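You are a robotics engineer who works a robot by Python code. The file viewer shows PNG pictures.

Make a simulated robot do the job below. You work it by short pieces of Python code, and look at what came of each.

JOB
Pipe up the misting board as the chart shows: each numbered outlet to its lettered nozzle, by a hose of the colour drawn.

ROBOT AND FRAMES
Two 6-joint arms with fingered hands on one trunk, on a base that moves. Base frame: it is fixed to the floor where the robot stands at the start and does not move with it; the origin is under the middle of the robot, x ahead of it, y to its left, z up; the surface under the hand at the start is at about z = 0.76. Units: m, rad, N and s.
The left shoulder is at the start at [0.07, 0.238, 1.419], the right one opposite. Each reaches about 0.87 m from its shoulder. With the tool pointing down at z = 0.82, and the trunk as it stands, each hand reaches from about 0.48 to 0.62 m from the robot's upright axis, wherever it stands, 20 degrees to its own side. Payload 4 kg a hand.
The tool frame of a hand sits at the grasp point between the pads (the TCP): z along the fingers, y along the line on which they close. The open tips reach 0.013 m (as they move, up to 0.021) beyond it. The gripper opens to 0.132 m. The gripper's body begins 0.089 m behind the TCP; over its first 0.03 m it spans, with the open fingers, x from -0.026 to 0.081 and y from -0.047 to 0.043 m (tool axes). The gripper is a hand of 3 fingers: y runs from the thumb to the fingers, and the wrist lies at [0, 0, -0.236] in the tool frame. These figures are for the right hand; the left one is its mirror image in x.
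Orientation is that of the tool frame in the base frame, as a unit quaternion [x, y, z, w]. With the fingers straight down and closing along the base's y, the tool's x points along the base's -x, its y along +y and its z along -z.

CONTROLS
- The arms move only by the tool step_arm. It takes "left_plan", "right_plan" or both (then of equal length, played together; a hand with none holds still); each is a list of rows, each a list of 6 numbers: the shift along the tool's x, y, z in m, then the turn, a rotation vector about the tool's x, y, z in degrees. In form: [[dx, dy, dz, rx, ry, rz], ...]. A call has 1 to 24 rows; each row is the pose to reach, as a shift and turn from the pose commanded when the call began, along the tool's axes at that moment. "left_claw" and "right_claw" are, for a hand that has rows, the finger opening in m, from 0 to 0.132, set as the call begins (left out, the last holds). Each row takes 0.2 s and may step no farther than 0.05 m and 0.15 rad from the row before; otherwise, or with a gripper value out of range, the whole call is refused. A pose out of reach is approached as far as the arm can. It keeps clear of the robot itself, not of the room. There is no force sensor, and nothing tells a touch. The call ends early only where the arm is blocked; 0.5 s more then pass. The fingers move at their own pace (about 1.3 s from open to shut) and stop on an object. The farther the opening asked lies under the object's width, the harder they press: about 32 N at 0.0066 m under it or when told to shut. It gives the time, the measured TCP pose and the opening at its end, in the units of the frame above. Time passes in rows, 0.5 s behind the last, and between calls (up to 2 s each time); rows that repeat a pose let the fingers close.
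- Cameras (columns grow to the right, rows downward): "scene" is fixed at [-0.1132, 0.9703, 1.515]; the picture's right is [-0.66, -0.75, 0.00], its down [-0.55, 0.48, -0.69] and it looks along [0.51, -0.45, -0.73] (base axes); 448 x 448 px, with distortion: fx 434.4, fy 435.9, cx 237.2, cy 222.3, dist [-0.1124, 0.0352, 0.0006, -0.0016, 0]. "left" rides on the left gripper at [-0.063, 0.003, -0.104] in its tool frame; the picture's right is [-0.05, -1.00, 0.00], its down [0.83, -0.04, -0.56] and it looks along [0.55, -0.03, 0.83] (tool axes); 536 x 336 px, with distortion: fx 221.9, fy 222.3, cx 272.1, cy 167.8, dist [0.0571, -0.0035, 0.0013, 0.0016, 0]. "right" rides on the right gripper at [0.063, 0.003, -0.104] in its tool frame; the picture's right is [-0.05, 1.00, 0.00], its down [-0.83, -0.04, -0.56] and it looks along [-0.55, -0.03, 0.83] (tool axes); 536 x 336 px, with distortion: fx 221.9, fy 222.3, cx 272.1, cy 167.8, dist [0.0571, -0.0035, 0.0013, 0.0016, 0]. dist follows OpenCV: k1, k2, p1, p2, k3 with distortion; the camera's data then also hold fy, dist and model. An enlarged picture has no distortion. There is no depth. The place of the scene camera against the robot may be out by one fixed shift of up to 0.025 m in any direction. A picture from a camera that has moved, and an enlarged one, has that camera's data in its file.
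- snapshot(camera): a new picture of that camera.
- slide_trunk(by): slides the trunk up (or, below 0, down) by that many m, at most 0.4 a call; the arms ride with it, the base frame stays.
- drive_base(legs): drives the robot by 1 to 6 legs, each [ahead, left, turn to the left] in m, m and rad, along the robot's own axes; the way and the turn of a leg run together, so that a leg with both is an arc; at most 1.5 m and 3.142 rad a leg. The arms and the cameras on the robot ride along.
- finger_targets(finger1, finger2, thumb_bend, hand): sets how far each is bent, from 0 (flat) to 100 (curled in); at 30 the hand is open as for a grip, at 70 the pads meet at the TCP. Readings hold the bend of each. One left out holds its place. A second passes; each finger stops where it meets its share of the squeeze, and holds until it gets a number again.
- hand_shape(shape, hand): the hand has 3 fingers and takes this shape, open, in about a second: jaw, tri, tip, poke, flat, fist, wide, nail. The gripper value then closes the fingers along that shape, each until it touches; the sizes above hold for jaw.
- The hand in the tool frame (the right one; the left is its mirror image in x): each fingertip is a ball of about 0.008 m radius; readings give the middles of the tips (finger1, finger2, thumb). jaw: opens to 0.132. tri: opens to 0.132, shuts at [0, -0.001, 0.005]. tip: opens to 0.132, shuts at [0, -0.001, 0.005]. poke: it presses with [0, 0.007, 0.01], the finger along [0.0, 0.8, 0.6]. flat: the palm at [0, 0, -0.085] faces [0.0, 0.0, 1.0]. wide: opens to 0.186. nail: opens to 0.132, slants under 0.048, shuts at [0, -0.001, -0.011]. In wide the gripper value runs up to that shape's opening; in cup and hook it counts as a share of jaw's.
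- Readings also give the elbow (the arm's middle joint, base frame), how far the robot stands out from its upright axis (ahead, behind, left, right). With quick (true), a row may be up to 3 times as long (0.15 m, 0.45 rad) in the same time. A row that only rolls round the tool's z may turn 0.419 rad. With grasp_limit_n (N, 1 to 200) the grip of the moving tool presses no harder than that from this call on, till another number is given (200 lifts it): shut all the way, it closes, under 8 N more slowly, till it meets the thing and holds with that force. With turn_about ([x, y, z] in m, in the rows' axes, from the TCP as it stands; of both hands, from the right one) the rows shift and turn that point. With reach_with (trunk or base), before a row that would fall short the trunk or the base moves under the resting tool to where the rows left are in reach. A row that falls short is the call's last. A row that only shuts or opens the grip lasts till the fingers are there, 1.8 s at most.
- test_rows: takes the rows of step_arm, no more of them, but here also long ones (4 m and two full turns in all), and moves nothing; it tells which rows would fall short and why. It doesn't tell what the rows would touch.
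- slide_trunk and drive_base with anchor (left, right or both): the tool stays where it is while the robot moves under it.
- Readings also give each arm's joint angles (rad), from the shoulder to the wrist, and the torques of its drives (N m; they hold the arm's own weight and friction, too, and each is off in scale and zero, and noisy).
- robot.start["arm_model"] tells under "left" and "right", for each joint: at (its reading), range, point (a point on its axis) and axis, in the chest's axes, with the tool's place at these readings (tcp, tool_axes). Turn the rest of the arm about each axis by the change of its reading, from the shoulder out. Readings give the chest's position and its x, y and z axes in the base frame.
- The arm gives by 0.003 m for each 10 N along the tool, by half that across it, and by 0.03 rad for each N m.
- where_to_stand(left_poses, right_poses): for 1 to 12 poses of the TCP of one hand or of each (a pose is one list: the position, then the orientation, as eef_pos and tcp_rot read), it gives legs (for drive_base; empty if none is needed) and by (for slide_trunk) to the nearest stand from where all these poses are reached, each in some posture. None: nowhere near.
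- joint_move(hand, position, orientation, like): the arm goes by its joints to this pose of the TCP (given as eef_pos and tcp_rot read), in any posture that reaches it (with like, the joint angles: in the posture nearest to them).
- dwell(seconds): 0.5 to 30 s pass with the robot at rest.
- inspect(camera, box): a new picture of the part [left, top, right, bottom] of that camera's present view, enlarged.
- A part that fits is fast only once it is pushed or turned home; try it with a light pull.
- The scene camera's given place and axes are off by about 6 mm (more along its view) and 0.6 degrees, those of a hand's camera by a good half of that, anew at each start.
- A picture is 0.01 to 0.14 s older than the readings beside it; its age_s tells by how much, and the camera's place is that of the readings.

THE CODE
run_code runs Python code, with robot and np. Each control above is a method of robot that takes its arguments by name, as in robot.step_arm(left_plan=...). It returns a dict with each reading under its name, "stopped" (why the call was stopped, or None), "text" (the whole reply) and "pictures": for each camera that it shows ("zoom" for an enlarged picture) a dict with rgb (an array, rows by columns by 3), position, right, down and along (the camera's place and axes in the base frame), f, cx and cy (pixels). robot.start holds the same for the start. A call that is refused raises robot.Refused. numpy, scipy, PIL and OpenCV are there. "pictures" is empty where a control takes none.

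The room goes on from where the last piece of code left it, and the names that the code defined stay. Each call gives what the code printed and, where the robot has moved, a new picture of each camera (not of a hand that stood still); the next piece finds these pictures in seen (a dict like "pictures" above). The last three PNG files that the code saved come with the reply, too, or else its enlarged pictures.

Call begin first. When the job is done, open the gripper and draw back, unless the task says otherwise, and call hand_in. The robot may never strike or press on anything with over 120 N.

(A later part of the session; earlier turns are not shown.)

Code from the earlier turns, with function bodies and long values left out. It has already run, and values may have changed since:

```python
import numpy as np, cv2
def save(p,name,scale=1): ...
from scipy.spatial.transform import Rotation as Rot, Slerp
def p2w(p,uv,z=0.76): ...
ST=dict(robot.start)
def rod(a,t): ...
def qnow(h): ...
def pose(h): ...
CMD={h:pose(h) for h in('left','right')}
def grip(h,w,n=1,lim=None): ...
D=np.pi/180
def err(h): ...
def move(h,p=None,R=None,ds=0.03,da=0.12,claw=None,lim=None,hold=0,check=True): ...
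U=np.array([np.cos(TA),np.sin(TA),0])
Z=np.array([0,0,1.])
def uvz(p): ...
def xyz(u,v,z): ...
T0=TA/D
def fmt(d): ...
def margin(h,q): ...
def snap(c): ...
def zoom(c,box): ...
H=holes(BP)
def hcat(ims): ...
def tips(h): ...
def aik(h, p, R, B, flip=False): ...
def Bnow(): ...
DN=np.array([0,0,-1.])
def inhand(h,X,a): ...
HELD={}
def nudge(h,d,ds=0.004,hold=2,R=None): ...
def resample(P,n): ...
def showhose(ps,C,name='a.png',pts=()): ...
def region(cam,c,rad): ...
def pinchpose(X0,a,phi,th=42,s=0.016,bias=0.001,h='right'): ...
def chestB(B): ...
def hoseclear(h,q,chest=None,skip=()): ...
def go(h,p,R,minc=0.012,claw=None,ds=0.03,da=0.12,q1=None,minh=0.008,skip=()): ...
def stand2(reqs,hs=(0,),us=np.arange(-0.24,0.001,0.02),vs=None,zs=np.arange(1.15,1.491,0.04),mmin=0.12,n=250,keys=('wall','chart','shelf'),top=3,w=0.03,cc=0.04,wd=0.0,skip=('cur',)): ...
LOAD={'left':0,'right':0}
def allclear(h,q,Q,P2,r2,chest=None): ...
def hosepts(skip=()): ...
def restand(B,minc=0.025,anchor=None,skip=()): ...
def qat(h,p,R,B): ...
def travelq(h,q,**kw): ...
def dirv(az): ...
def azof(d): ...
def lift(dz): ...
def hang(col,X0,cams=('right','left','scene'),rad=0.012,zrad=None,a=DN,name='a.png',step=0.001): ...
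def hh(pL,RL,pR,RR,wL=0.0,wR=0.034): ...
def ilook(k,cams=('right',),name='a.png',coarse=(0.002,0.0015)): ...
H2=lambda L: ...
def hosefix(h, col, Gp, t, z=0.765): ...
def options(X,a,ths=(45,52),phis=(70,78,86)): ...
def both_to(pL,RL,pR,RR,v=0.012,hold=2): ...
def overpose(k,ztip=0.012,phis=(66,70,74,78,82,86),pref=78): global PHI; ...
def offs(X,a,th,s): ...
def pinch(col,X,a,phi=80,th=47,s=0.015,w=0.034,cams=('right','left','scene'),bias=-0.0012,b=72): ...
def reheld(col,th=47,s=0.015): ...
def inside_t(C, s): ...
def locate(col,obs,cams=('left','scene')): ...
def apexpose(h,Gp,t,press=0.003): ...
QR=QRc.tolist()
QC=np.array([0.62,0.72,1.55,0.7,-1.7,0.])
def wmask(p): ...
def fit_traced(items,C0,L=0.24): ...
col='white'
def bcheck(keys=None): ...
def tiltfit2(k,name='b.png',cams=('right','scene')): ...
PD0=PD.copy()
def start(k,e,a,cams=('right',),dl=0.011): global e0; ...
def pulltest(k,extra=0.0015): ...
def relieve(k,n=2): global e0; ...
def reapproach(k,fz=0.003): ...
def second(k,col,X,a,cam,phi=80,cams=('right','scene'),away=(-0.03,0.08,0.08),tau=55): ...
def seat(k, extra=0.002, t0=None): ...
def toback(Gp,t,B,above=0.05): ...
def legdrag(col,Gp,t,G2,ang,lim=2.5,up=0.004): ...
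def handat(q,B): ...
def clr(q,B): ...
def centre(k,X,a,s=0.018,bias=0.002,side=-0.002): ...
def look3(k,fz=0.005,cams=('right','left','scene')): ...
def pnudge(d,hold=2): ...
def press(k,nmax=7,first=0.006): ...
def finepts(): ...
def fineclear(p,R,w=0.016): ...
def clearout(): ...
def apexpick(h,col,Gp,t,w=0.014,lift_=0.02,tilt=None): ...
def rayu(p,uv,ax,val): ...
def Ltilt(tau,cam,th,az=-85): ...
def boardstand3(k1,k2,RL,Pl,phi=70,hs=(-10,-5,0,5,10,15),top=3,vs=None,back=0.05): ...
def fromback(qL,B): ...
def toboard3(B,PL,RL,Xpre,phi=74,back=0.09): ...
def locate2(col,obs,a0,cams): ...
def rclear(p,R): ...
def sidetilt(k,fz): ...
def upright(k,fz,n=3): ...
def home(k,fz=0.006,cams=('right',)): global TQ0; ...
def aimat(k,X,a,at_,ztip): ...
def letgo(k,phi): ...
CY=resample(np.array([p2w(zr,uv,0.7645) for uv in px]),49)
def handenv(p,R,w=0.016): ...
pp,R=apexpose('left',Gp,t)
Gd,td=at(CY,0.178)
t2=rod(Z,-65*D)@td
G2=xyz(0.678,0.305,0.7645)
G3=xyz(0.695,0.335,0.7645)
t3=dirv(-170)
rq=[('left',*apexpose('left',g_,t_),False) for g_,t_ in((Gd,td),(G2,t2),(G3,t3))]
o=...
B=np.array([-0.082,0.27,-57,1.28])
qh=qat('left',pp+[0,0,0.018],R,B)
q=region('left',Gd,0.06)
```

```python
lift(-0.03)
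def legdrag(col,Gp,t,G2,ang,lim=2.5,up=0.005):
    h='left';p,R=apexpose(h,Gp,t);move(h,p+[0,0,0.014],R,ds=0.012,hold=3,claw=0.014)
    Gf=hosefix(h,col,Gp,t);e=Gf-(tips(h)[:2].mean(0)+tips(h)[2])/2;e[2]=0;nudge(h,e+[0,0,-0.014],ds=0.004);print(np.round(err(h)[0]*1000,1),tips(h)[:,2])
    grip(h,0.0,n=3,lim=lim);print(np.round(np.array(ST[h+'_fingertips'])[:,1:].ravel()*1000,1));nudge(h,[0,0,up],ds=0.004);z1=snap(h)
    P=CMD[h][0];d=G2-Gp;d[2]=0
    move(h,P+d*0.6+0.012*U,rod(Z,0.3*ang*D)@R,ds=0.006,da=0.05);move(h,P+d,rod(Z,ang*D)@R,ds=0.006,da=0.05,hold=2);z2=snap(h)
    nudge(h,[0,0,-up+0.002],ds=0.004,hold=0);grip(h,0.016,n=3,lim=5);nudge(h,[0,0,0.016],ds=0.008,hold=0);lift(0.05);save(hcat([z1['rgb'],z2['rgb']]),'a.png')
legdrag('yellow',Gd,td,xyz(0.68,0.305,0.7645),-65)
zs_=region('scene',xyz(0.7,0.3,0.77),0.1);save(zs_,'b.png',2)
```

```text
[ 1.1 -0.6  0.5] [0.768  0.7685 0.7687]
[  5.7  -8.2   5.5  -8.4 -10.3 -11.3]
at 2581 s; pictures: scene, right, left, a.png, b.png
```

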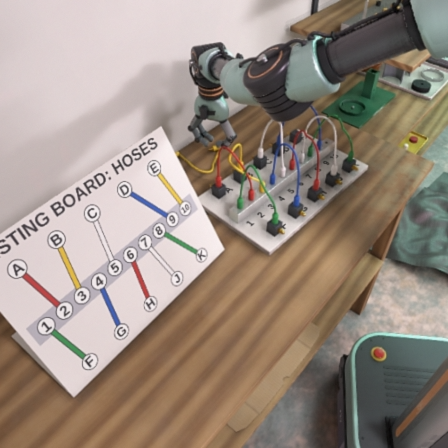

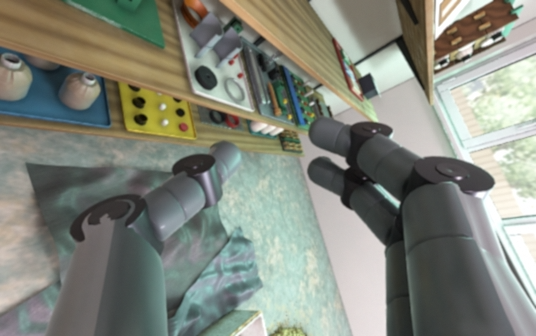

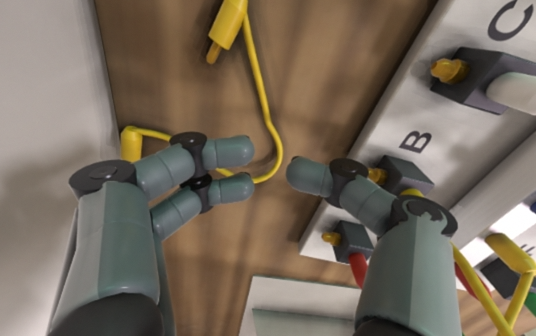

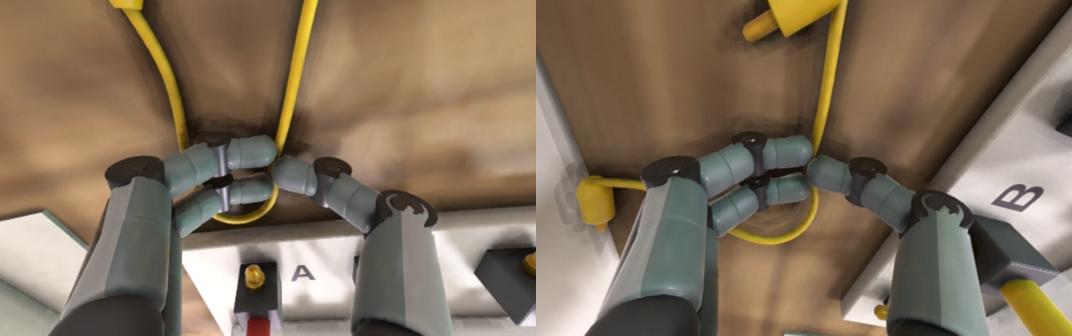

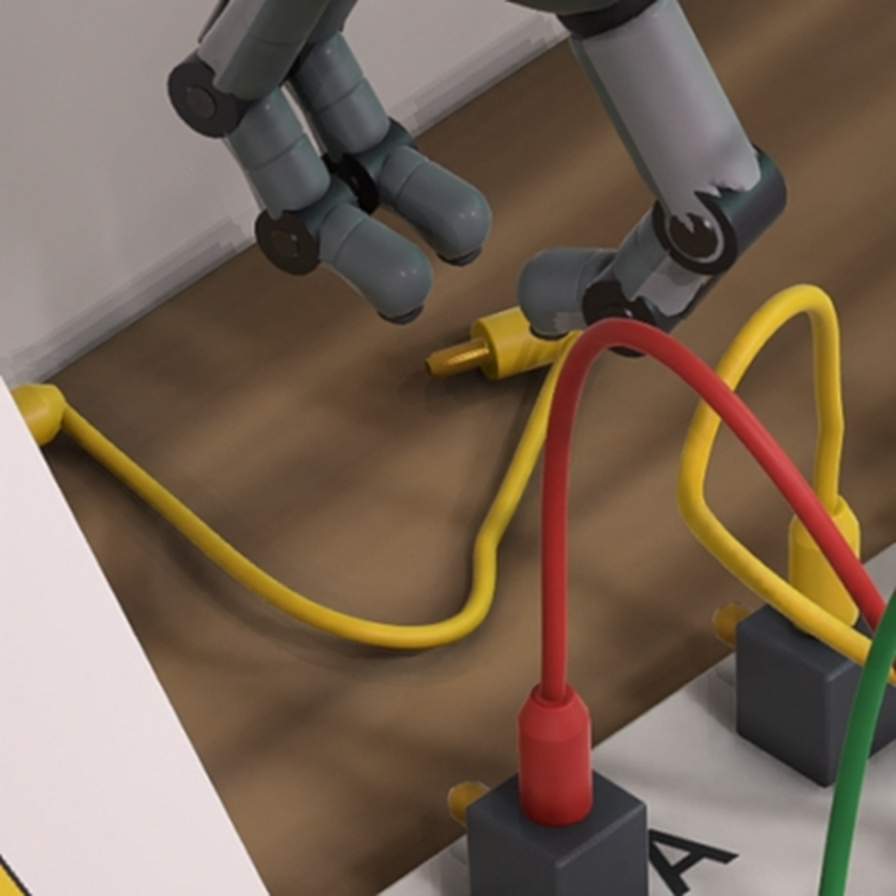

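```python
pxs=H2([(62,412),(130,470),(200,535),(270,592),(340,625),(410,637),(460,628),(482,600),(485,555),(505,500),(535,430),(565,355),(578,335)])
C0_=resample(np.array([p2w(zs_,uv,0.765) for uv in pxs]),21);print(np.linalg.norm(np.diff(C0_,axis=0),axis=1).sum())
pl=snap('left')
CY2=fit_traced([(zs_,pxs),(pl,[(245,15),(252,50),(262,95),(268,123),(279,145),(277,165),(262,179),(225,172),(170,139),(140,131)])],C0_,L=0.25)
print(np.round([uvz(c) for c in CY2],3).tolist());L_=np.linalg.norm(np.diff(CY2,axis=0),axis=1).sum()
for s_ in(0.105,0.115,0.125,0.135,0.145):
    Gp,t=inside_t(CY2,s_);pp,R=apexpose('left',Gp,t);q,mm=aik('left',pp,R,np.r_[Bnow()[:3],1.29])[:2];print(s_,np.round(uvz(Gp),3),round(azof(t)),handenv(pp,R),np.round(mm,2),np.round(q[0],2))
showhose([zs_,pl],CY2,'a.png')
```

```text
0.2310204040669569
5.54535708311588
[[0.784, 0.34, 0.766], [0.772, 0.341, 0.764], [0.76, 0.343, 0.764], [0.748, 0.346, 0.765], [0.736, 0.35, 0.767], [0.725, 0.355, 0.769], [0.713, 0.359, 0.772], [0.701, 0.362, 0.774], [0.689, 0.363, 0.774], [0.677, 0.359, 0.773], [0.669, 0.35, 0.769], [0.666, 0.339, 0.766], [0.67, 0.327, 0.763], [0.678, 0.318, 0.763], [0.685, 0.308, 0.763], [0.69, 0.296, 0.765], [0.695, 0.285, 0.767], [0.699, 0.274, 0.77], [0.705, 0.263, 0.771], [0.71, 0.251, 0.772], [0.714, 0.24, 0.77]]
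0.105 [0.684 0.361 0.774] -164 ({'wall': 0.058, 'chart': 0.103}, 'fine', 0.039, 'hose', 0.033) [0.34] [ 0.06  0.96  0.85  1.05 -1.24 -0.9 ]
0.115 [0.675 0.357 0.772] -142 ({'wall': 0.067, 'chart': 0.104}, 'fine', 0.015, 'hose', 0.028) [0.4] [ 0.01  0.98  0.92  1.07 -1.23 -0.48]
0.125 [0.669 0.349 0.769] -117 ({'wall': 0.073, 'chart': 0.108}, 'fine', 0.011, 'hose', 0.047) [0.44] [-0.02  0.98  0.97  1.07 -1.23  0.  ]
0.135 [0.667 0.34  0.766] -90 ({'wall': 0.075, 'chart': 0.116}, 'fine', 0.001, 'hose', 0.039) [0.45] [-0.    0.96  0.98  1.05 -1.25  0.49]
0.145 [0.669 0.331 0.764] -66 ({'wall': 0.073, 'chart': 0.126}, 'fine', 0.0, 'hose', 0.043) [0.44] [ 0.04  0.94  0.97  1.01 -1.26  0.91]
at 2581 s; pictures: a.png
```

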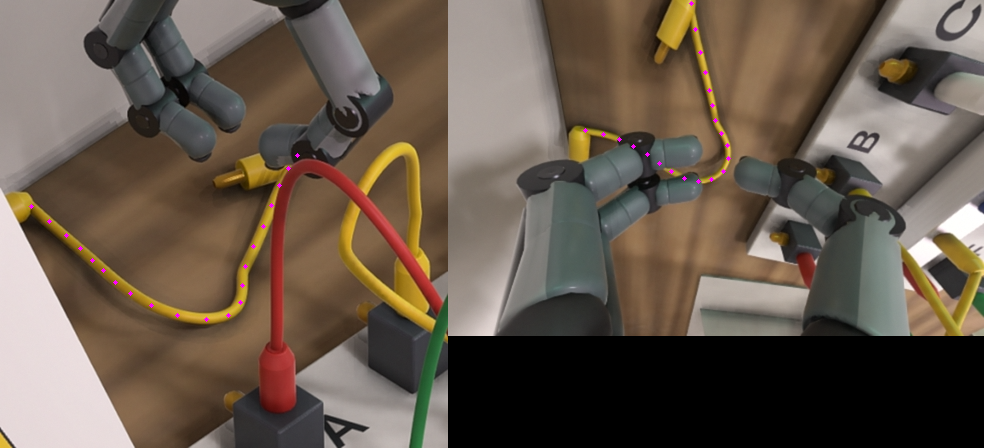

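```python
Gp,t=inside_t(CY2,0.132);pp,R=apexpose('left',Gp,t);print(np.round(uvz(Gp),3),round(azof(t)),handenv(pp,R),Bnow())
go('left',pp+[0,0,0.066],R,minc=0.005,minh=0.005);lift(-0.025);move('left',hold=2)
q=region('left',Gp,0.05);showhose([q],CY2,'a.png',pts=[Gp]);save(region('scene',Gp+[0,0,0.02],0.07),'b.png',1.5)
```

```text
[0.667 0.343 0.767] -97 ({'wall': 0.075, 'chart': 0.114}, 'fine', 0.01, 'hose', 0.043) [ -0.0799   0.2709 -57.2306   1.34  ]
at 2584 s; pictures: scene, right, left, a.png, b.png
```

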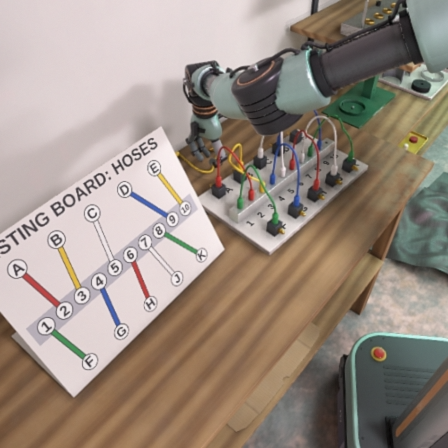

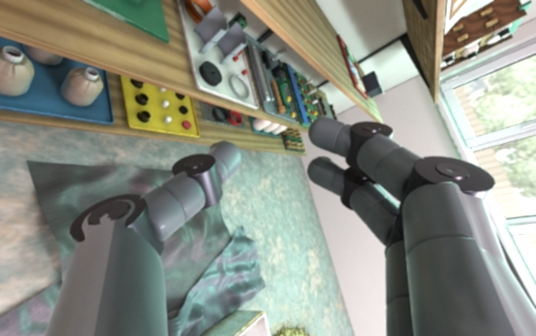

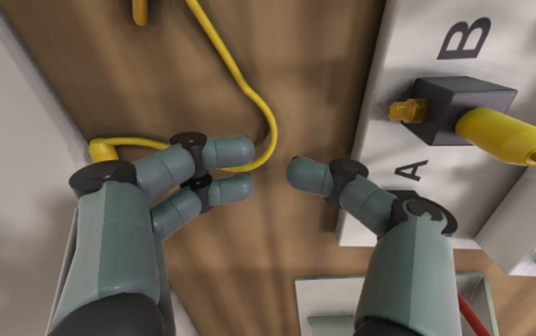

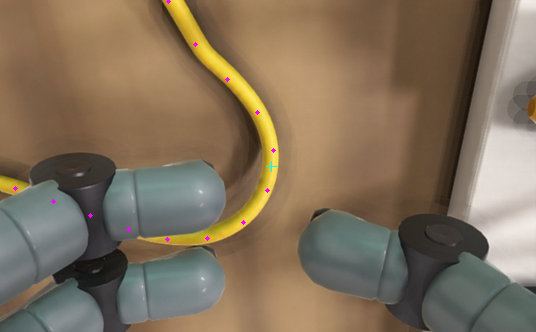

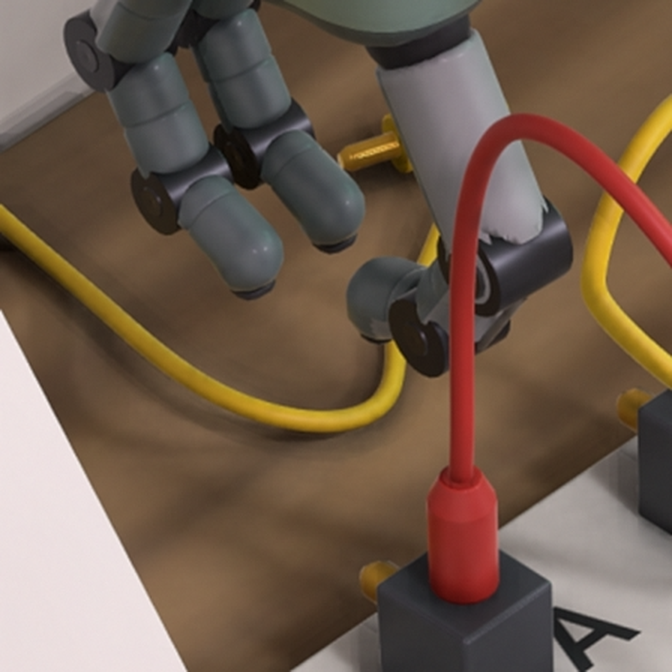

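```python
lift(-0.025);h='left';p_=pp+[0,0,0.002];move(h,p_+[0,0,0.012],R,ds=0.012,hold=3,claw=0.014)
G2=hosefix(h,'yellow',Gp,t,z=0.767);e=G2-(tips(h)[:2].mean(0)+tips(h)[2])/2;e[2]=0;nudge(h,e+[0,0,-0.012],ds=0.004)
print('fix',np.round((G2-Gp)*1000,1),'err',np.round(err(h)[0]*1000,1),tips(h)[:,2]);assert err(h)[0][2]<0.004
z1=zoom(h,[190,100,350,210]);grip(h,0.0,n=3,lim=5);print(np.round(np.array(ST[h+'_fingertips'])[:,1:].ravel()*1000,1))
nudge(h,[0,0,0.015],ds=0.006);lift(0.025);z3=zoom(h,[190,100,350,210]);save(hcat([z['rgb'][:,70:-70] for z in(z1,z3)]),'a.png')
```

```text
fix [2.6 0.1 0. ] err [ 0.4 -0.4  0.5] [0.7697 0.7694 0.7711]
[  3.9  -9.4   4.6  -9.8 -13.1 -11.3]
at 2591 s; pictures: scene, left, a.png
```

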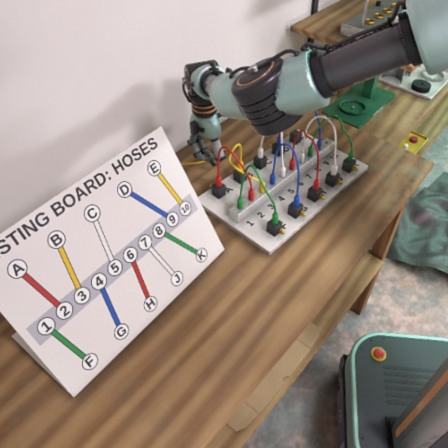

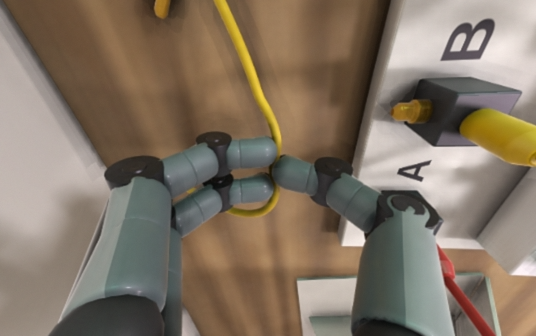

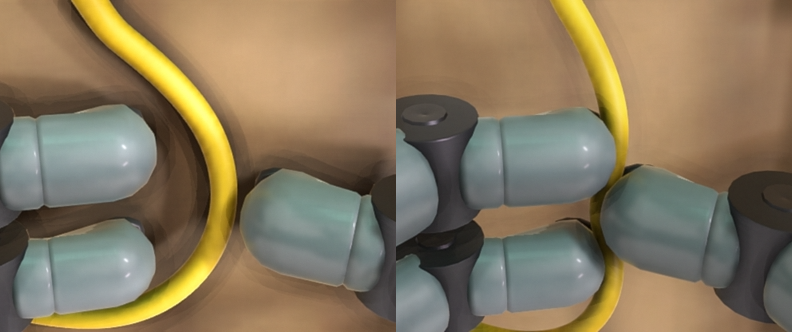

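```python
nudge('left',xyz(0.015,-0.01,0.0),ds=0.01,hold=0);lift(1.478-Bnow()[3]);LOAD['left']=0.18;z1=zoom('left',[220,120,330,200]);robot.dwell(seconds=3.0)
save(hcat([region('scene',pose('left')[0]-[0,0,0.06],0.11)['rgb'],z1['rgb'][:,100:-100],zoom('left',[220,120,330,200])['rgb'][:,100:-100]]),'a.png');print(uvz(pose('left')[0]),np.round(qnow('left'),2))
cam=-1
for phi in(62,68):boardstand3('E','10',Ltilt(36,cam,3),xyz(0.535,0.085,0.94),phi,hs=(-5,0,5,10),top=3,back=0.035)
```

```text
[0.6858 0.3315 0.9619] [ 0.08  0.97  0.94  1.03 -1.3   0.34]
62 [-0.14  0.16 -5.    1.19] 0.26 {'wall': 0.211, 'chart': 0.26, 'shelf': 0.043, 'hose': 0.001, 'arm': 0.054}
62 [-0.14  0.18 -5.    1.15] 0.25 {'wall': 0.212, 'chart': 0.26, 'shelf': 0.043, 'hose': 0.001, 'arm': 0.051}
62 [-0.14  0.16 -5.    1.15] 0.23 {'wall': 0.212, 'chart': 0.26, 'shelf': 0.043, 'hose': 0.001, 'arm': 0.05}
68 [-0.14  0.12  0.    1.19] 0.26 {'wall': 0.205, 'chart': 0.26, 'shelf': 0.036, 'hose': 0.001, 'arm': 0.043}
68 [-0.14  0.12  0.    1.15] 0.24 {'wall': 0.205, 'chart': 0.26, 'shelf': 0.035, 'hose': 0.001, 'arm': 0.035}
68 [-0.14  0.1   0.    1.19] 0.22 {'wall': 0.205, 'chart': 0.26, 'shelf': 0.036, 'hose': 0.001, 'arm': 0.041}
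at 2598 s; pictures: scene, right, left, a.png
```

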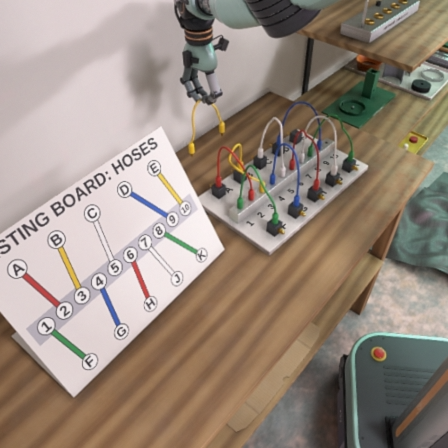

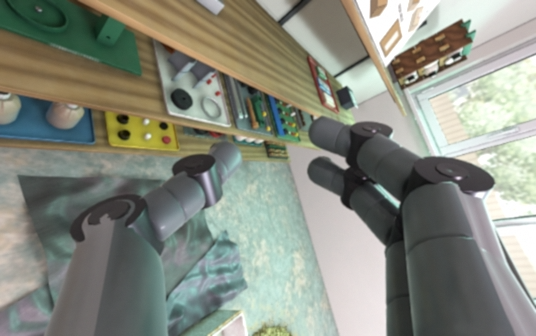

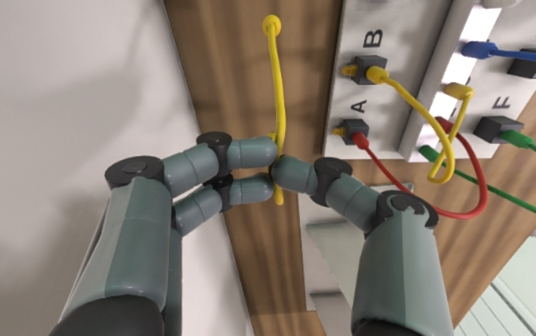

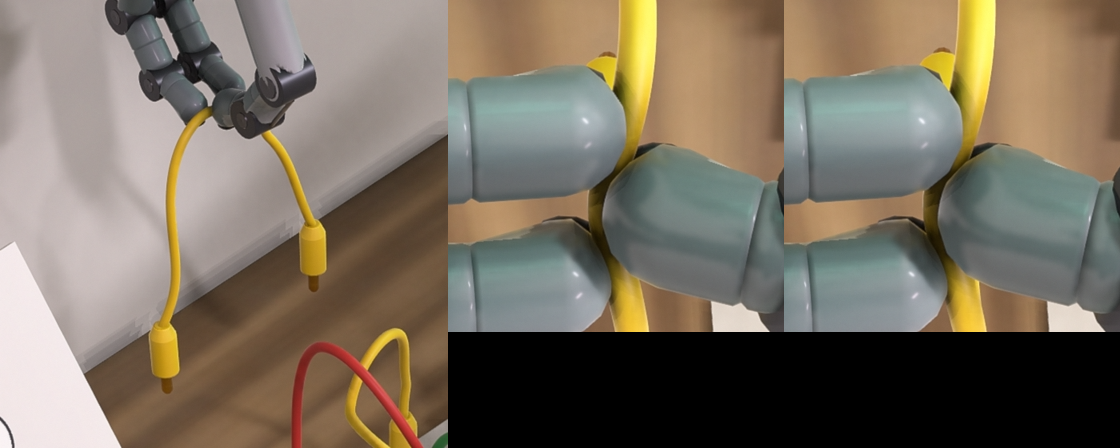

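```python
Bb=np.array([-0.14,0.12,0,1.19]);PL=xyz(0.54,0.06,1.0);RL=Ltilt(36,cam,3);qL=qat('left',PL,RL,Bb);print(np.round(qL,2),margin('left',qL))
move('left',xyz(0.675,0.2,1.02),ds=0.02);move('left',xyz(0.66,0.12,1.12),ds=0.025)
qc=QC.copy();qc[5]=-0.5;qm=(qc+qL)/2
for Bt in(Bnow(),[-0.19,0.2,-27,1.48],[-0.2,0.19,-10,1.48],[-0.17,0.17,0,1.48],[-0.14,0.12,0,1.48]):print(np.round(Bt,2),[(np.round(handat(q,Bt),2).tolist(),clr(q,Bt)[0],round(clr(q,Bt)[1],2)) for q in(qc,qm,qL)])
Q=hosepts(())
for z_ in(1.48,1.4,1.33,1.27):print(z_,round(allclear('right',np.array(QR),Q,np.full((1,3),9.),np.zeros(1),chestB(np.r_[Bb[:3],z_]))['shelf'],3),end='; ')
travelq('left',qc,ds=0.03,da=0.12)
restand([-0.19,0.2,-27,1.48],minc=0.015);travelq('left',qm,ds=0.03,da=0.12)
restand([-0.2,0.19,-10,1.48],minc=0.015);travelq('left',qL,ds=0.03,da=0.12)
restand([-0.18,0.17,1,1.48],minc=0.015)
```

```text
[ 1.16 -0.28  0.8   0.47 -1.69 -1.13] 0.1196908574677667
[ -0.08   0.27 -57.23   1.48] [([0.65, 0.02, 1.24], 'load', 0.12), ([0.51, -0.18, 1.22], 'shelf', -0.02), ([0.24, -0.33, 1.28], 'shelf', -0.03)]
[ -0.19   0.2  -27.     1.48] [([0.57, 0.35, 1.25], 'load', 0.15), ([0.55, 0.1, 1.22], 'load', 0.12), ([0.39, -0.16, 1.28], 'load', -0.02)]
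[ -0.2    0.19 -10.     1.48] [([0.48, 0.56, 1.25], 'load', 0.11), ([0.54, 0.32, 1.22], 'load', 0.13), ([0.46, 0.02, 1.28], 'load', 0.16)]
[-0.17  0.17  0.    1.48] [([0.44, 0.65, 1.25], 'load', 0.15), ([0.53, 0.42, 1.22], 'load', 0.1), ([0.51, 0.11, 1.28], 'load', 0.17)]
[-0.14  0.12  0.    1.48] [([0.47, 0.6, 1.25], 'load', 0.12), ([0.56, 0.37, 1.22], 'load', 0.12), ([0.54, 0.06, 1.28], 'load', 0.18)]
1.48 0.029; 1.4 0.047; 1.33 0.104; 1.27 0.078; base [ -0.1894   0.1978 -27.1503] None
base [-0.1934  0.1864 -9.6751] None
base [-0.1844  0.1732  0.5236] None
at 2620 s; pictures: scene, right, left
```

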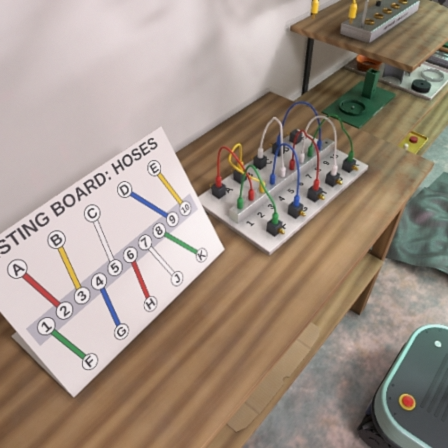

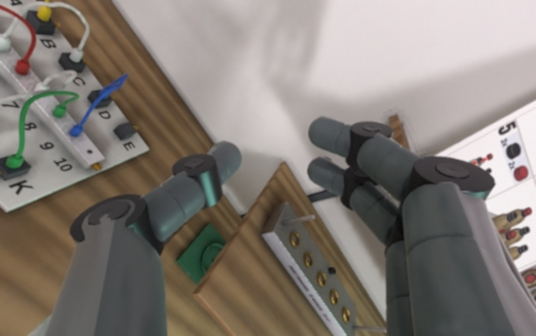

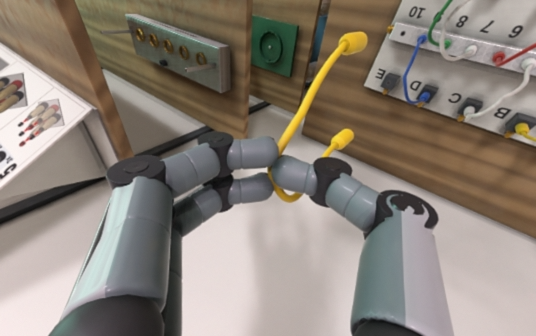

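```python
restand(np.r_[Bb[:3],1.48],minc=0.015);Bb[:3]=Bnow()[:3]
PL=xyz(0.54,0.078,1.02)
pR,RR=pinchpose(xyz(0.565,0.075,0.89),DN,T0+66,45);qR=qat('right',pR-0.07*dirv(66),RR,Bb)
print({z_:fmt({k_:v for k_,v in allclear('right',qR,hosepts(()),np.full((1,3),9.),np.zeros(1),chestB(np.r_[Bb[:3],z_])).items() if v<0.08}) for z_ in(1.27,1.24,1.19)})
restand(np.r_[Bb[:3],1.25],minc=0.015);move('left',PL+[0,0,0.06],RL,ds=0.02)
travelq('right',qR,ds=0.045,da=0.14)
restand(Bb,minc=0.005);move('left',PL,RL,hold=8)
print(uvz(pose('left')[0]),uvz(pose('right')[0]))
z=region('scene',PL-[0,0,0.08],0.13);save(z,'a.png')
```

```text
base [-0.1466  0.1194  0.2944] None
{1.27: {'shelf': 0.01}, 1.24: {'shelf': 0.039}, 1.19: {'shelf': 0.031}}
trunk [-0.1536, 0.0984, 1.2504] None
trunk [-0.153, 0.0985, 1.1906] None
[0.5409 0.0785 1.0195] [0.5445 0.0117 0.9118]
at 2636 s; pictures: scene, right, left, a.png
```

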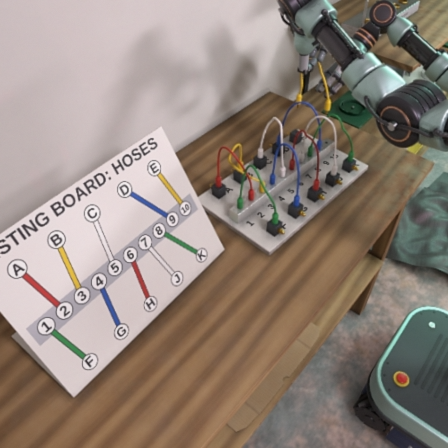

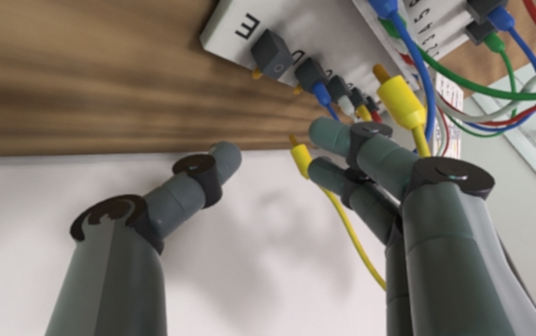

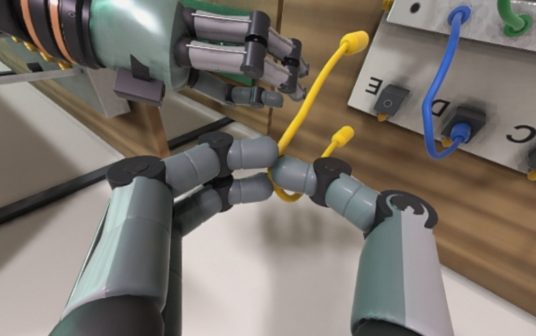

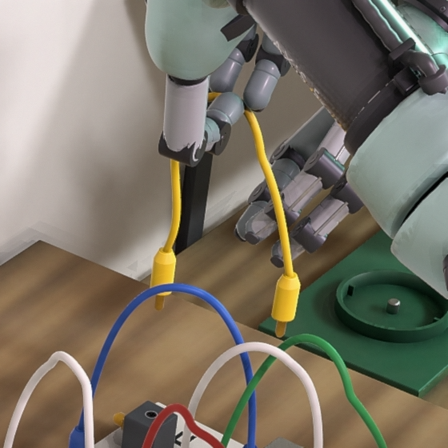

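```python
X2_,a2_=locate('yellow',[('left',(354,42)),('right',(401,102))],cams=('right','left','scene'));options(X2_,a2_,phis=(60,66,72))
X,a=locate('yellow',[('left',(343,137)),('right',(303,160))],cams=('right','left','scene'));options(X,a,phis=(60,66,72))
pp,R=pinchpose(X,a,T0+68,48,0.015,0.0);print(rclear(pp,R),rclear(pp-0.065*dirv(68),R))
X,a=hang('yellow',X,cams=('right','left','scene'),rad=0.004,a=a,name='a.png')
```

```text
plug [0.4947 0.0691 0.8953] [ 0.003  0.012 -1.   ] 1.4 ([(52, 56), (27, 33), (41, 57)], [[-0.8, 0.1], [-0.7, -0.1]])
rel L [-0.046 -0.009 -0.124]
45 {60: (0.056, 0.37), 66: (0.056, 0.34), 72: (0.055, 0.31)}
52 {60: (0.063, 0.47), 66: (0.062, 0.43), 72: (0.061, 0.39)}
plug [0.5743 0.0828 0.8882] [ 0.005  0.001 -1.   ] 1.25 ([(41, 48), (46, 49), (40, 52)], [[-1.4, 0.3], [-0.9, -0.6]])
rel L [ 0.033  0.004 -0.131]
45 {60: (0.01, 0.48), 66: (0.012, 0.37), 72: (0.014, 0.24)}
52 {60: (0.018, 0.51), 66: (0.02, 0.41), 72: (0.021, 0.26)}
({'hose': 0.038}, 0.34) ({'shelf': 0.023}, 0.45)
plug [0.5743 0.0828 0.8882] [ 0.004  0.001 -1.   ] 1.19 ([(45, 48), (46, 51), (39, 52)], [[-1.4, 0.4], [-1.1, -0.7]])
at 2636 s; pictures: a.png
```

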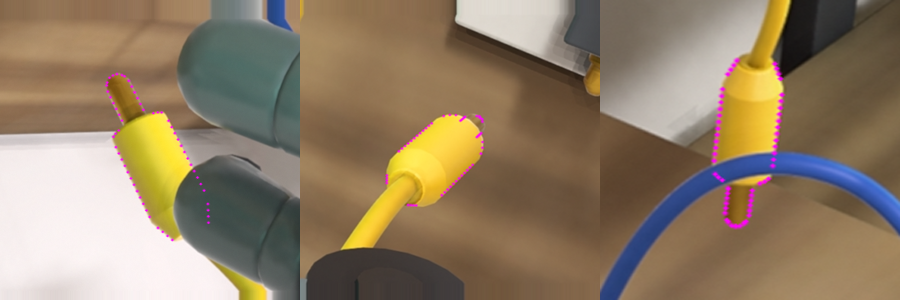

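```python
k='E';PD=PD0+0.0001*np.array([1,0,0,1,0,0,0,0])
X,a=pinch(col,X,a,phi=68,th=48,b=67,bias=-0.0005)
X,a=reheld(col)
pR,RR=overpose(k,phis=(58,62,66,70),pref=66);print(rclear(pR,RR),rclear(pR-[0,0,0.028],RR))
for u_,v_ in((0.53,0.08),(0.532,0.088),(0.535,0.095)):
    PLn=xyz(u_,v_,0.963);q,mm=aik('left',PLn-[0,0,0.024],CMD['left'][1],Bnow())[:2];print(u_,v_,round(hh(PLn,CMD['left'][1],pR,RR,wR=0.02),3),round(hoseclear('left',q[0]),3),np.round(mm,2))
```

```text
plug [0.5759 0.0827 0.8872] [ 0.01   0.003 -1.   ] 1.2 ([(46, 57), (33, 36), (47, 52)], [[-1.0, -0.4], [0.1, -0.9]])
plug [0.575  0.0852 0.8884] [-0.004 -0.008 -1.   ] 1.8 ([(56, 57)], [])
fwd/along/side [ 3.7 -2.8 -2. ] by first fit [ 1.5 -1.6 -0.3]
plug [0.5764 0.0838 0.8877] [ 0.    -0.005 -1.   ] 1.77 ([(56, 57)], [])
fwd/along/side [-1.7 -1.7 -0.1] by first fit [-3.1 -1.3 -0.2]
plug [0.5783 0.0795 0.8859] [-0.028 -0.029 -0.999] 1.77 ([(43, 48)], [])
held [-1.1 -1.7 -1. ] angle 51 [  6.7  25.2 -17.3]
plug [0.5783 0.0796 0.8859] [-0.027 -0.027 -0.999] 1.72 ([(43, 48)], [])
held [-1.1 -1.6 -0.9] angle 50 [  6.7  25.2 -17.3]
phi 66 margin 0.32
({'board': 0.035, 'hose': 0.027}, 0.31) ({'board': 0.007, 'shelf': 0.046, 'hose': 0.031}, 0.31)
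0.53 0.08 0.008 -0.005 [0.27]
0.532 0.088 0.011 -0.003 [0.32]
0.535 0.095 0.015 0.001 [0.32]
at 2644 s; pictures: scene, right, b.png
```

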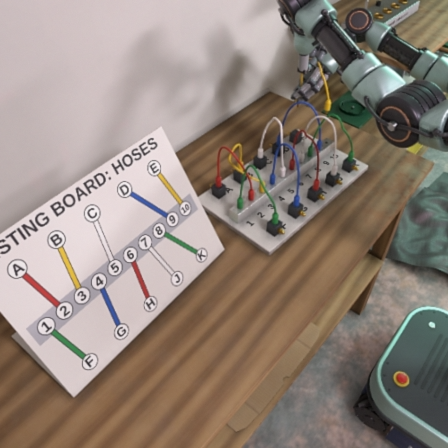

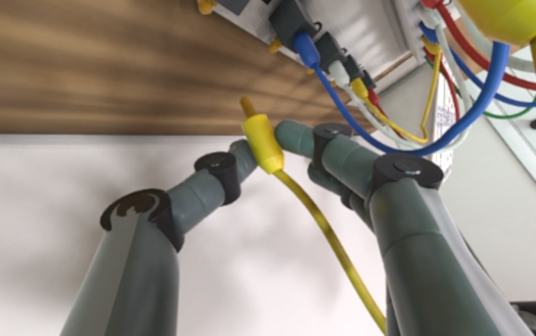

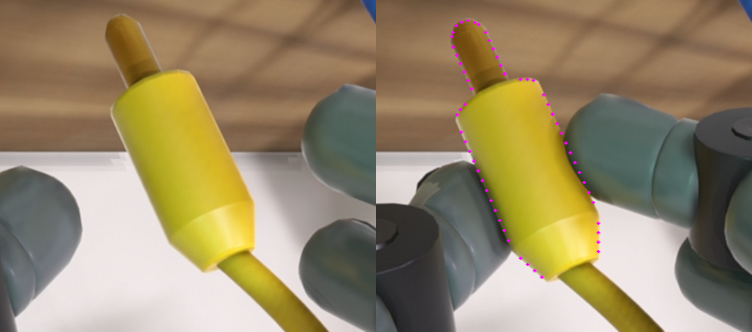

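```python
PLn=xyz(0.533,0.087,0.966);RLn=CMD['left'][1]
both_to(PLn+xyz(0,-0.01,0.006),RLn,pR+xyz(0,-0.008,0.008),RR,hold=0);both_to(PLn,RLn,pR,RR)
X,a=reheld(col);e,a=ilook(k,('right','scene'))
```

```text
pair 0.011 pair 0.014 plug [0.5634 0.0968 0.8336] [-0.013  0.013 -1.   ] 1.71 ([(40, 42)], [])
held [-1.  -1.3 -1.1] angle 50 [  6.4  25.2 -15.1]
tip-hole mm [-0.43 -1.   13.63] axis [-0.016  0.015 -1.   ] [(36, 42), (20, 25)] [[0.22, 1.4, 1.0], [0.73, 0.0, 1.0]]
at 2648 s; pictures: scene, right, left, a.png
```

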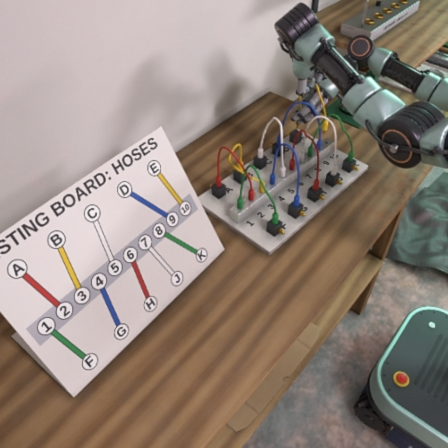

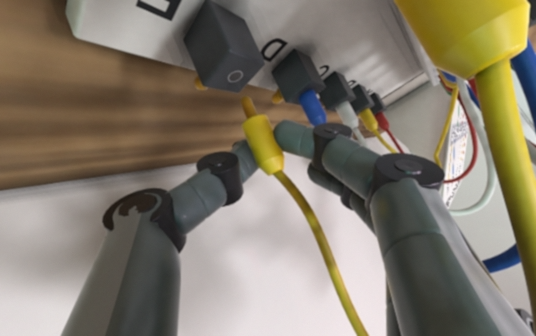

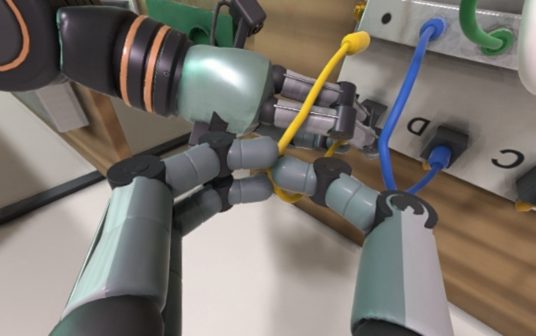

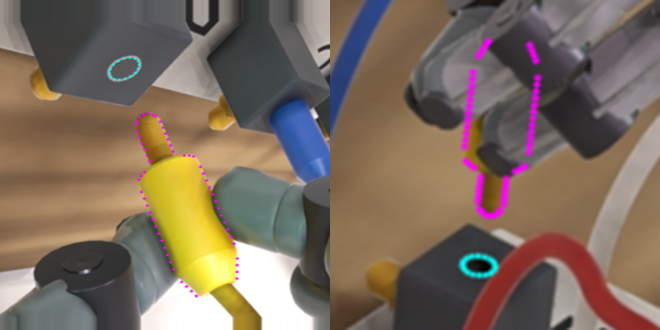

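```python
ok=start(k,e,a,cams=('right','scene'),dl=0.011);print(ok,np.round(uvz(CMD['left'][0]),3),hh(*CMD['left'],*CMD['right'],wR=0.032))
if ok:fz=home(k,0.006);print(fz)
```

```text
tip-hole mm [-0.83  0.38  2.68] axis [ 0.012 -0.016 -1.   ] [(43, 44), (12, 24)] [[0.13, 2.5, 0.0], [0.69, 0.1, 1.0]]
tip-hole mm [ 1.04 -0.7   3.73] axis [ 0.028 -0.003 -1.   ] [(37, 43), (18, 24)] [[0.1, 1.0, 0.0], [0.72, 0.1, 1.0]]
tip-hole mm [-0.51 -0.46  4.34] axis [ 0.02  -0.015 -1.   ] [(40, 43), (19, 25)] [[0.15, 0.6, 0.0], [0.7, 0.3, 1.0]]
face 9.7 off 0.4 axis [0.04 0.05] [(32, 32)] - slip -2.1 err [ 2.5  2.3 -0.6] tq [16.5  0.3  0.8  4. ]
face 9.0 off 0.3 axis [0.15 0.29] [(29, 29)] - slip -7.2 err [ 1.6  1.  -0.6] tq [15.   1.6  1.2  3.2]
False [0.533 0.087 0.944] 0.01569216587285365
at 2659 s; pictures: scene, right, left, b.png, a.png
```

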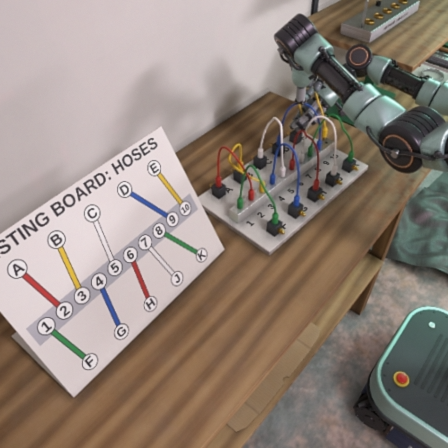

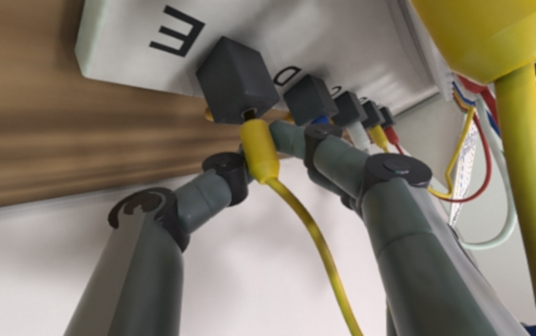

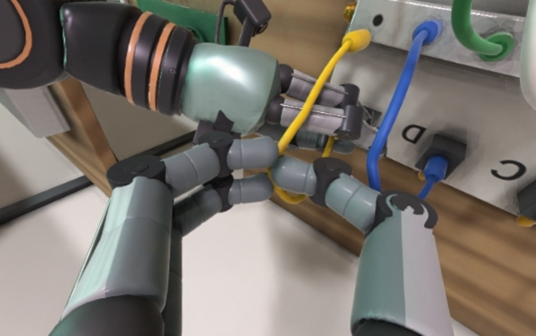

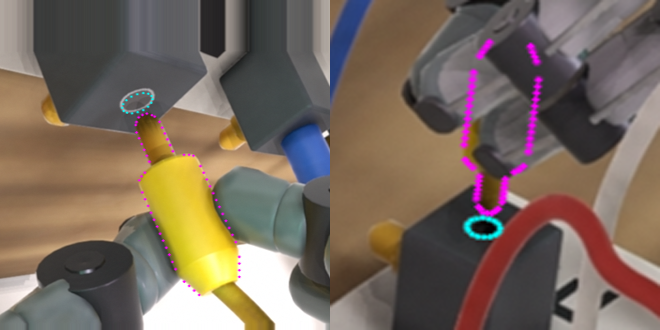

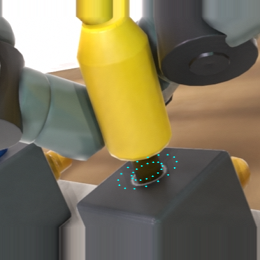

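```python
print(k,col,PHI,CMD['right'],err('right'))
zs=look3(k,0.008)
X,a=tiltfit2(k)
```

```text
E yellow 66 (array([0.5425, 0.1803, 0.8321]), array([[-0.5982, -0.7706,  0.2197],
       [-0.4189,  0.5345,  0.734 ],
       [-0.6831,  0.3471, -0.6426]])) (array([ 0.0014,  0.0012, -0.0006]), array([-0.0604, -0.2529, -0.1228]))
face [-1.8 -3.4 10. ] [ 0.15  0.29 -0.94] [(30, 30), (0, 0)] 0.3
face [ 1.7 -0.2  6.4] [-0.02  0.02 -1.  ] [(14, 17), (3, 5)] 1.5
face [-7.2 -9.2 15.6] [ 0.53  0.57 -0.63] [(23, 28), (0, 0)] 5.0
at 2659 s; pictures: a.png, b.png
```

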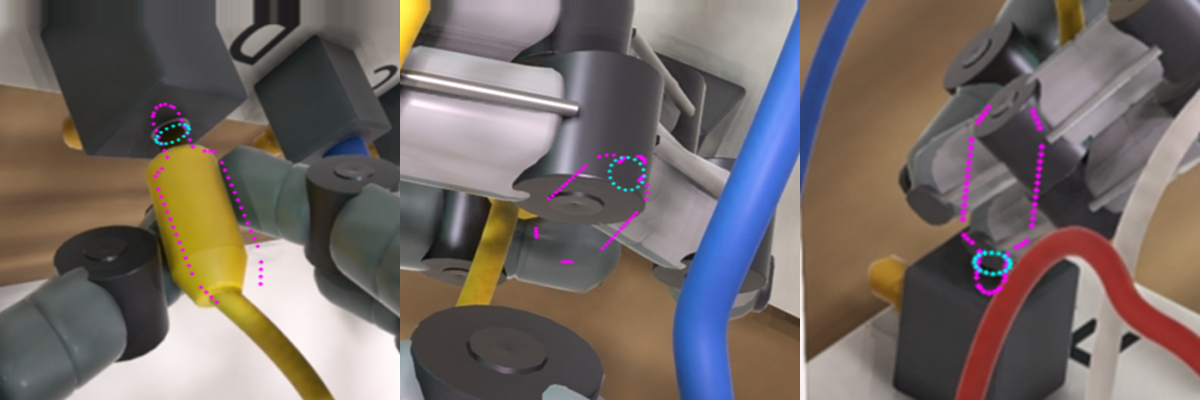

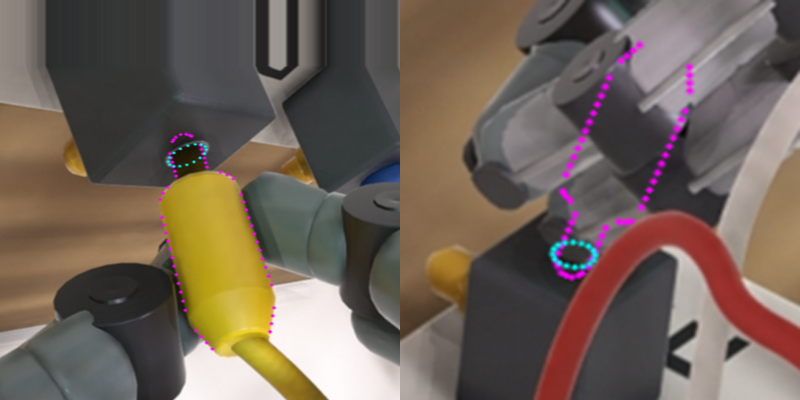

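```python
nudge('left',[0,0,-0.0015],ds=0.002,hold=1)
grip('right',0.032,n=3,lim=18)
X,a=tiltfit2(k)
print(np.round(np.array(offs(X,a,47,0.018))*1000,1))
pp,R=pinchpose(H[k]+[0,0,0.008],DN,T0+PHI,46,0.018,0.002)
print(uvz(pp-CMD['right'][0]),np.degrees(Rot.from_matrix(R@CMD['right'][1].T).magnitude()) if 'Rot' in globals() else None, hh(*CMD['left'],pp,R,wR=0.032))
```

```text
face [-1.  -2.5 11. ] [ 0.15  0.27 -0.95] [(37, 38), (2, 4)] 1.0
face [-1.  -2.5 11. ] [ 0.15  0.27 -0.95] [(37, 38), (2, 4)] 1.0
face [-1.  -2.5 11. ] [ 0.15  0.27 -0.95] [(37, 38), (2, 4)] 1.0
[ -7.5 -16.4   3.2]
[ 0.0032 -0.0064  0.0076] 4.729506753824801 0.004657412175395862
at 2661 s; pictures: scene, right, b.png
```

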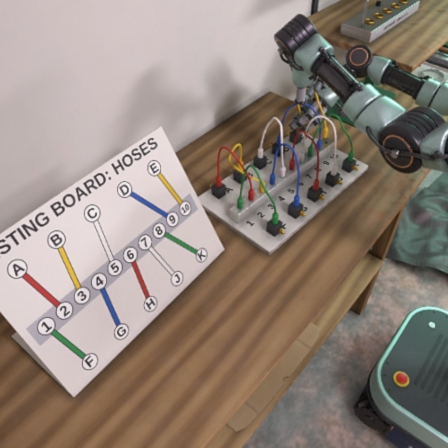

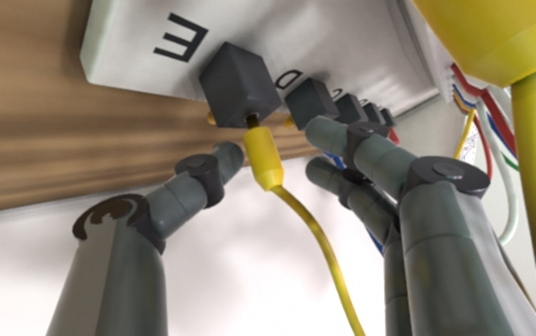

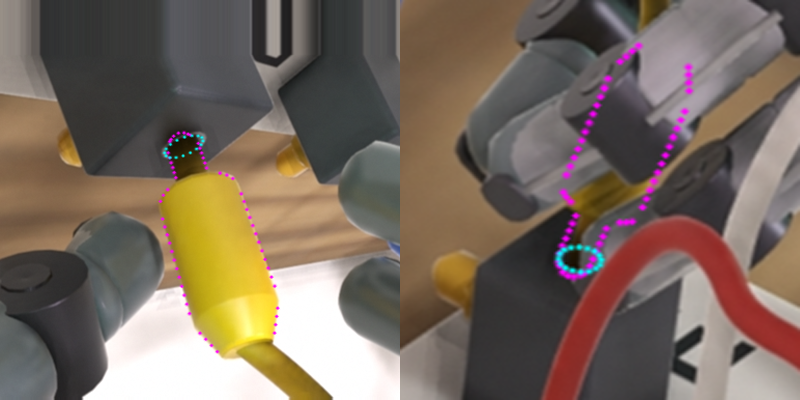

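```python
for s in(0.014,0.016,0.018):
    for th in(44,46,50):
        pp,R=pinchpose(X-s*a+s*DN,DN,T0+PHI,th,s,0.001)
        print(s,th,np.round(uvz(pp-CMD['right'][0]),4),round(hh(*CMD['left'],pp,R,wR=0.032),4),rclear(pp,R)[0])
```

```text
0.014 44 [ 0.0006 -0.0116  0.006 ] 0.0059 {'board': 0.013, 'hose': 0.032}
0.014 46 [ 0.0005 -0.0118  0.006 ] 0.0082 {'board': 0.013, 'hose': 0.033}
0.014 50 [ 0.0003 -0.0123  0.006 ] 0.0135 {'board': 0.013, 'shelf': 0.037, 'hose': 0.034}
0.016 44 [ 0.0003 -0.0122  0.0079] 0.0045 {'board': 0.015, 'hose': 0.032}
0.016 46 [ 0.0002 -0.0124  0.0079] 0.0069 {'board': 0.015, 'hose': 0.033}
0.016 50 [-0.     -0.0128  0.0079] 0.0123 {'board': 0.015, 'shelf': 0.037, 'hose': 0.034}
0.018 44 [-0.     -0.0127  0.0098] 0.0032 {'board': 0.017, 'hose': 0.032}
0.018 46 [-0.0001 -0.0129  0.0098] 0.0057 {'board': 0.017, 'hose': 0.033}
0.018 50 [-0.0003 -0.0134  0.0098] 0.0112 {'board': 0.017, 'shelf': 0.037, 'hose': 0.034}
at 2661 s; pictures: none, as the robot has not moved
```

```python
s=0.017
pp,R=pinchpose(X-s*a+s*DN,DN,T0+PHI,47,s,0.001)
move('right',pp,R,ds=0.004,da=0.05,hold=3,check=False)
X,a=tiltfit2(k)
print(np.round(np.array(offs(X,a,47,s))*1000,1))
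```

```text
face [-1.1 -2.7 10.4] [ 0.06  0.18 -0.98] [(38, 38), (13, 15)] 0.9
face [-1.1 -2.7 10.4] [ 0.06  0.18 -0.98] [(38, 38), (13, 15)] 1.0
face [-0.4 -1.4  8.5] [-0.11 -0.05 -0.99] [(23, 37), (9, 15)] 2.3
[ 2.5 -1.2 -2.5]
at 2662 s; pictures: scene, right, b.png
```

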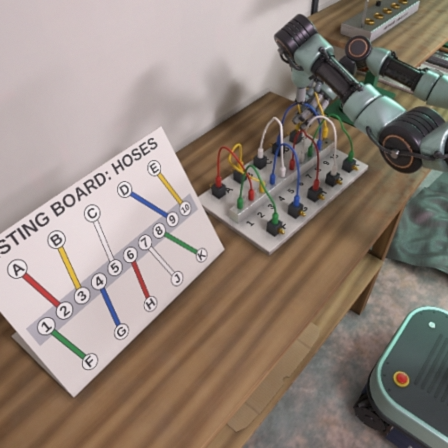

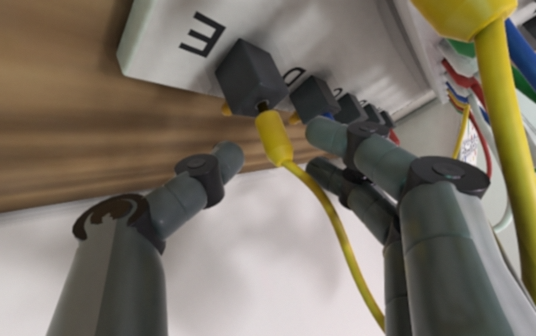

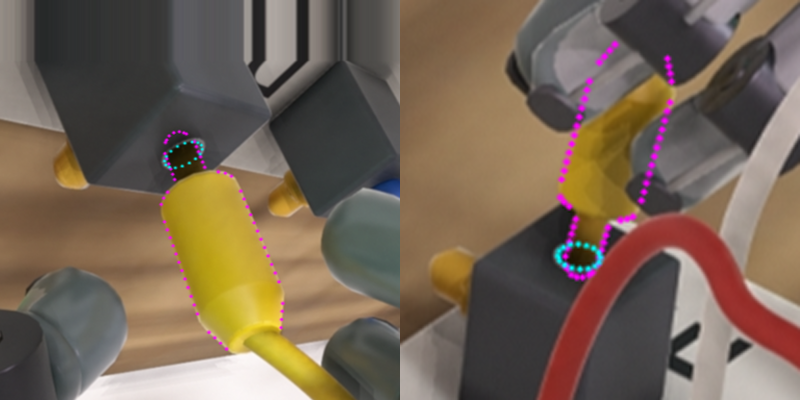

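```python
f=dirv(PHI);sd=np.cross(DN,f)
o=offs(X,a,47,s)
nudge('right',0.8*(f*(o[0]-0.0012)+a*o[1]+sd*o[2]*0.8),ds=0.003,hold=3)
X,a=tiltfit2(k);print(np.round(np.array(offs(X,a,47,s))*1000,1))
grip('right',0.0,n=3,lim=22);e0=err('right')[0];TQ0=ST['right_joint torques'][0]
print('tips',np.round(np.array(ST['right_fingertips'])[:,1]*1000,1),'e0',np.round(uvz(e0)*1000,1))
X,a=tiltfit2(k);HELD['right']=inhand('right',X,a);print(np.round(np.array(offs(X,a,47,s))*1000,1))
```

```text
face [-1.1 -2.7 10.5] [ 0.06  0.18 -0.98] [(38, 38), (11, 13)] 0.9
face [-1.1 -2.8 10.5] [ 0.06  0.18 -0.98] [(38, 38), (10, 13)] 1.0
face [ 0.2 -0.3  8.5] [-0.1  -0.01 -0.99] [(22, 27), (7, 14)] 0.8
[-0.6 -0.6 -0.7]
tips [11.8 -3.4 -9.5] e0 [ 2.8  1.2 -1.6]
face [-1.7 -2.4 11.2] [ 0.12  0.17 -0.98] [(23, 23), (21, 24)] 0.6
face [-1.7 -2.4 11.2] [ 0.12  0.17 -0.98] [(23, 23), (21, 24)] 0.6
face [-1.6 -2.8 11.1] [ 0.16  0.09 -0.98] [(12, 16), (20, 25)] 1.8
[-0.5 -0.8 -0.4]
at 2665 s; pictures: scene, right, b.png
```

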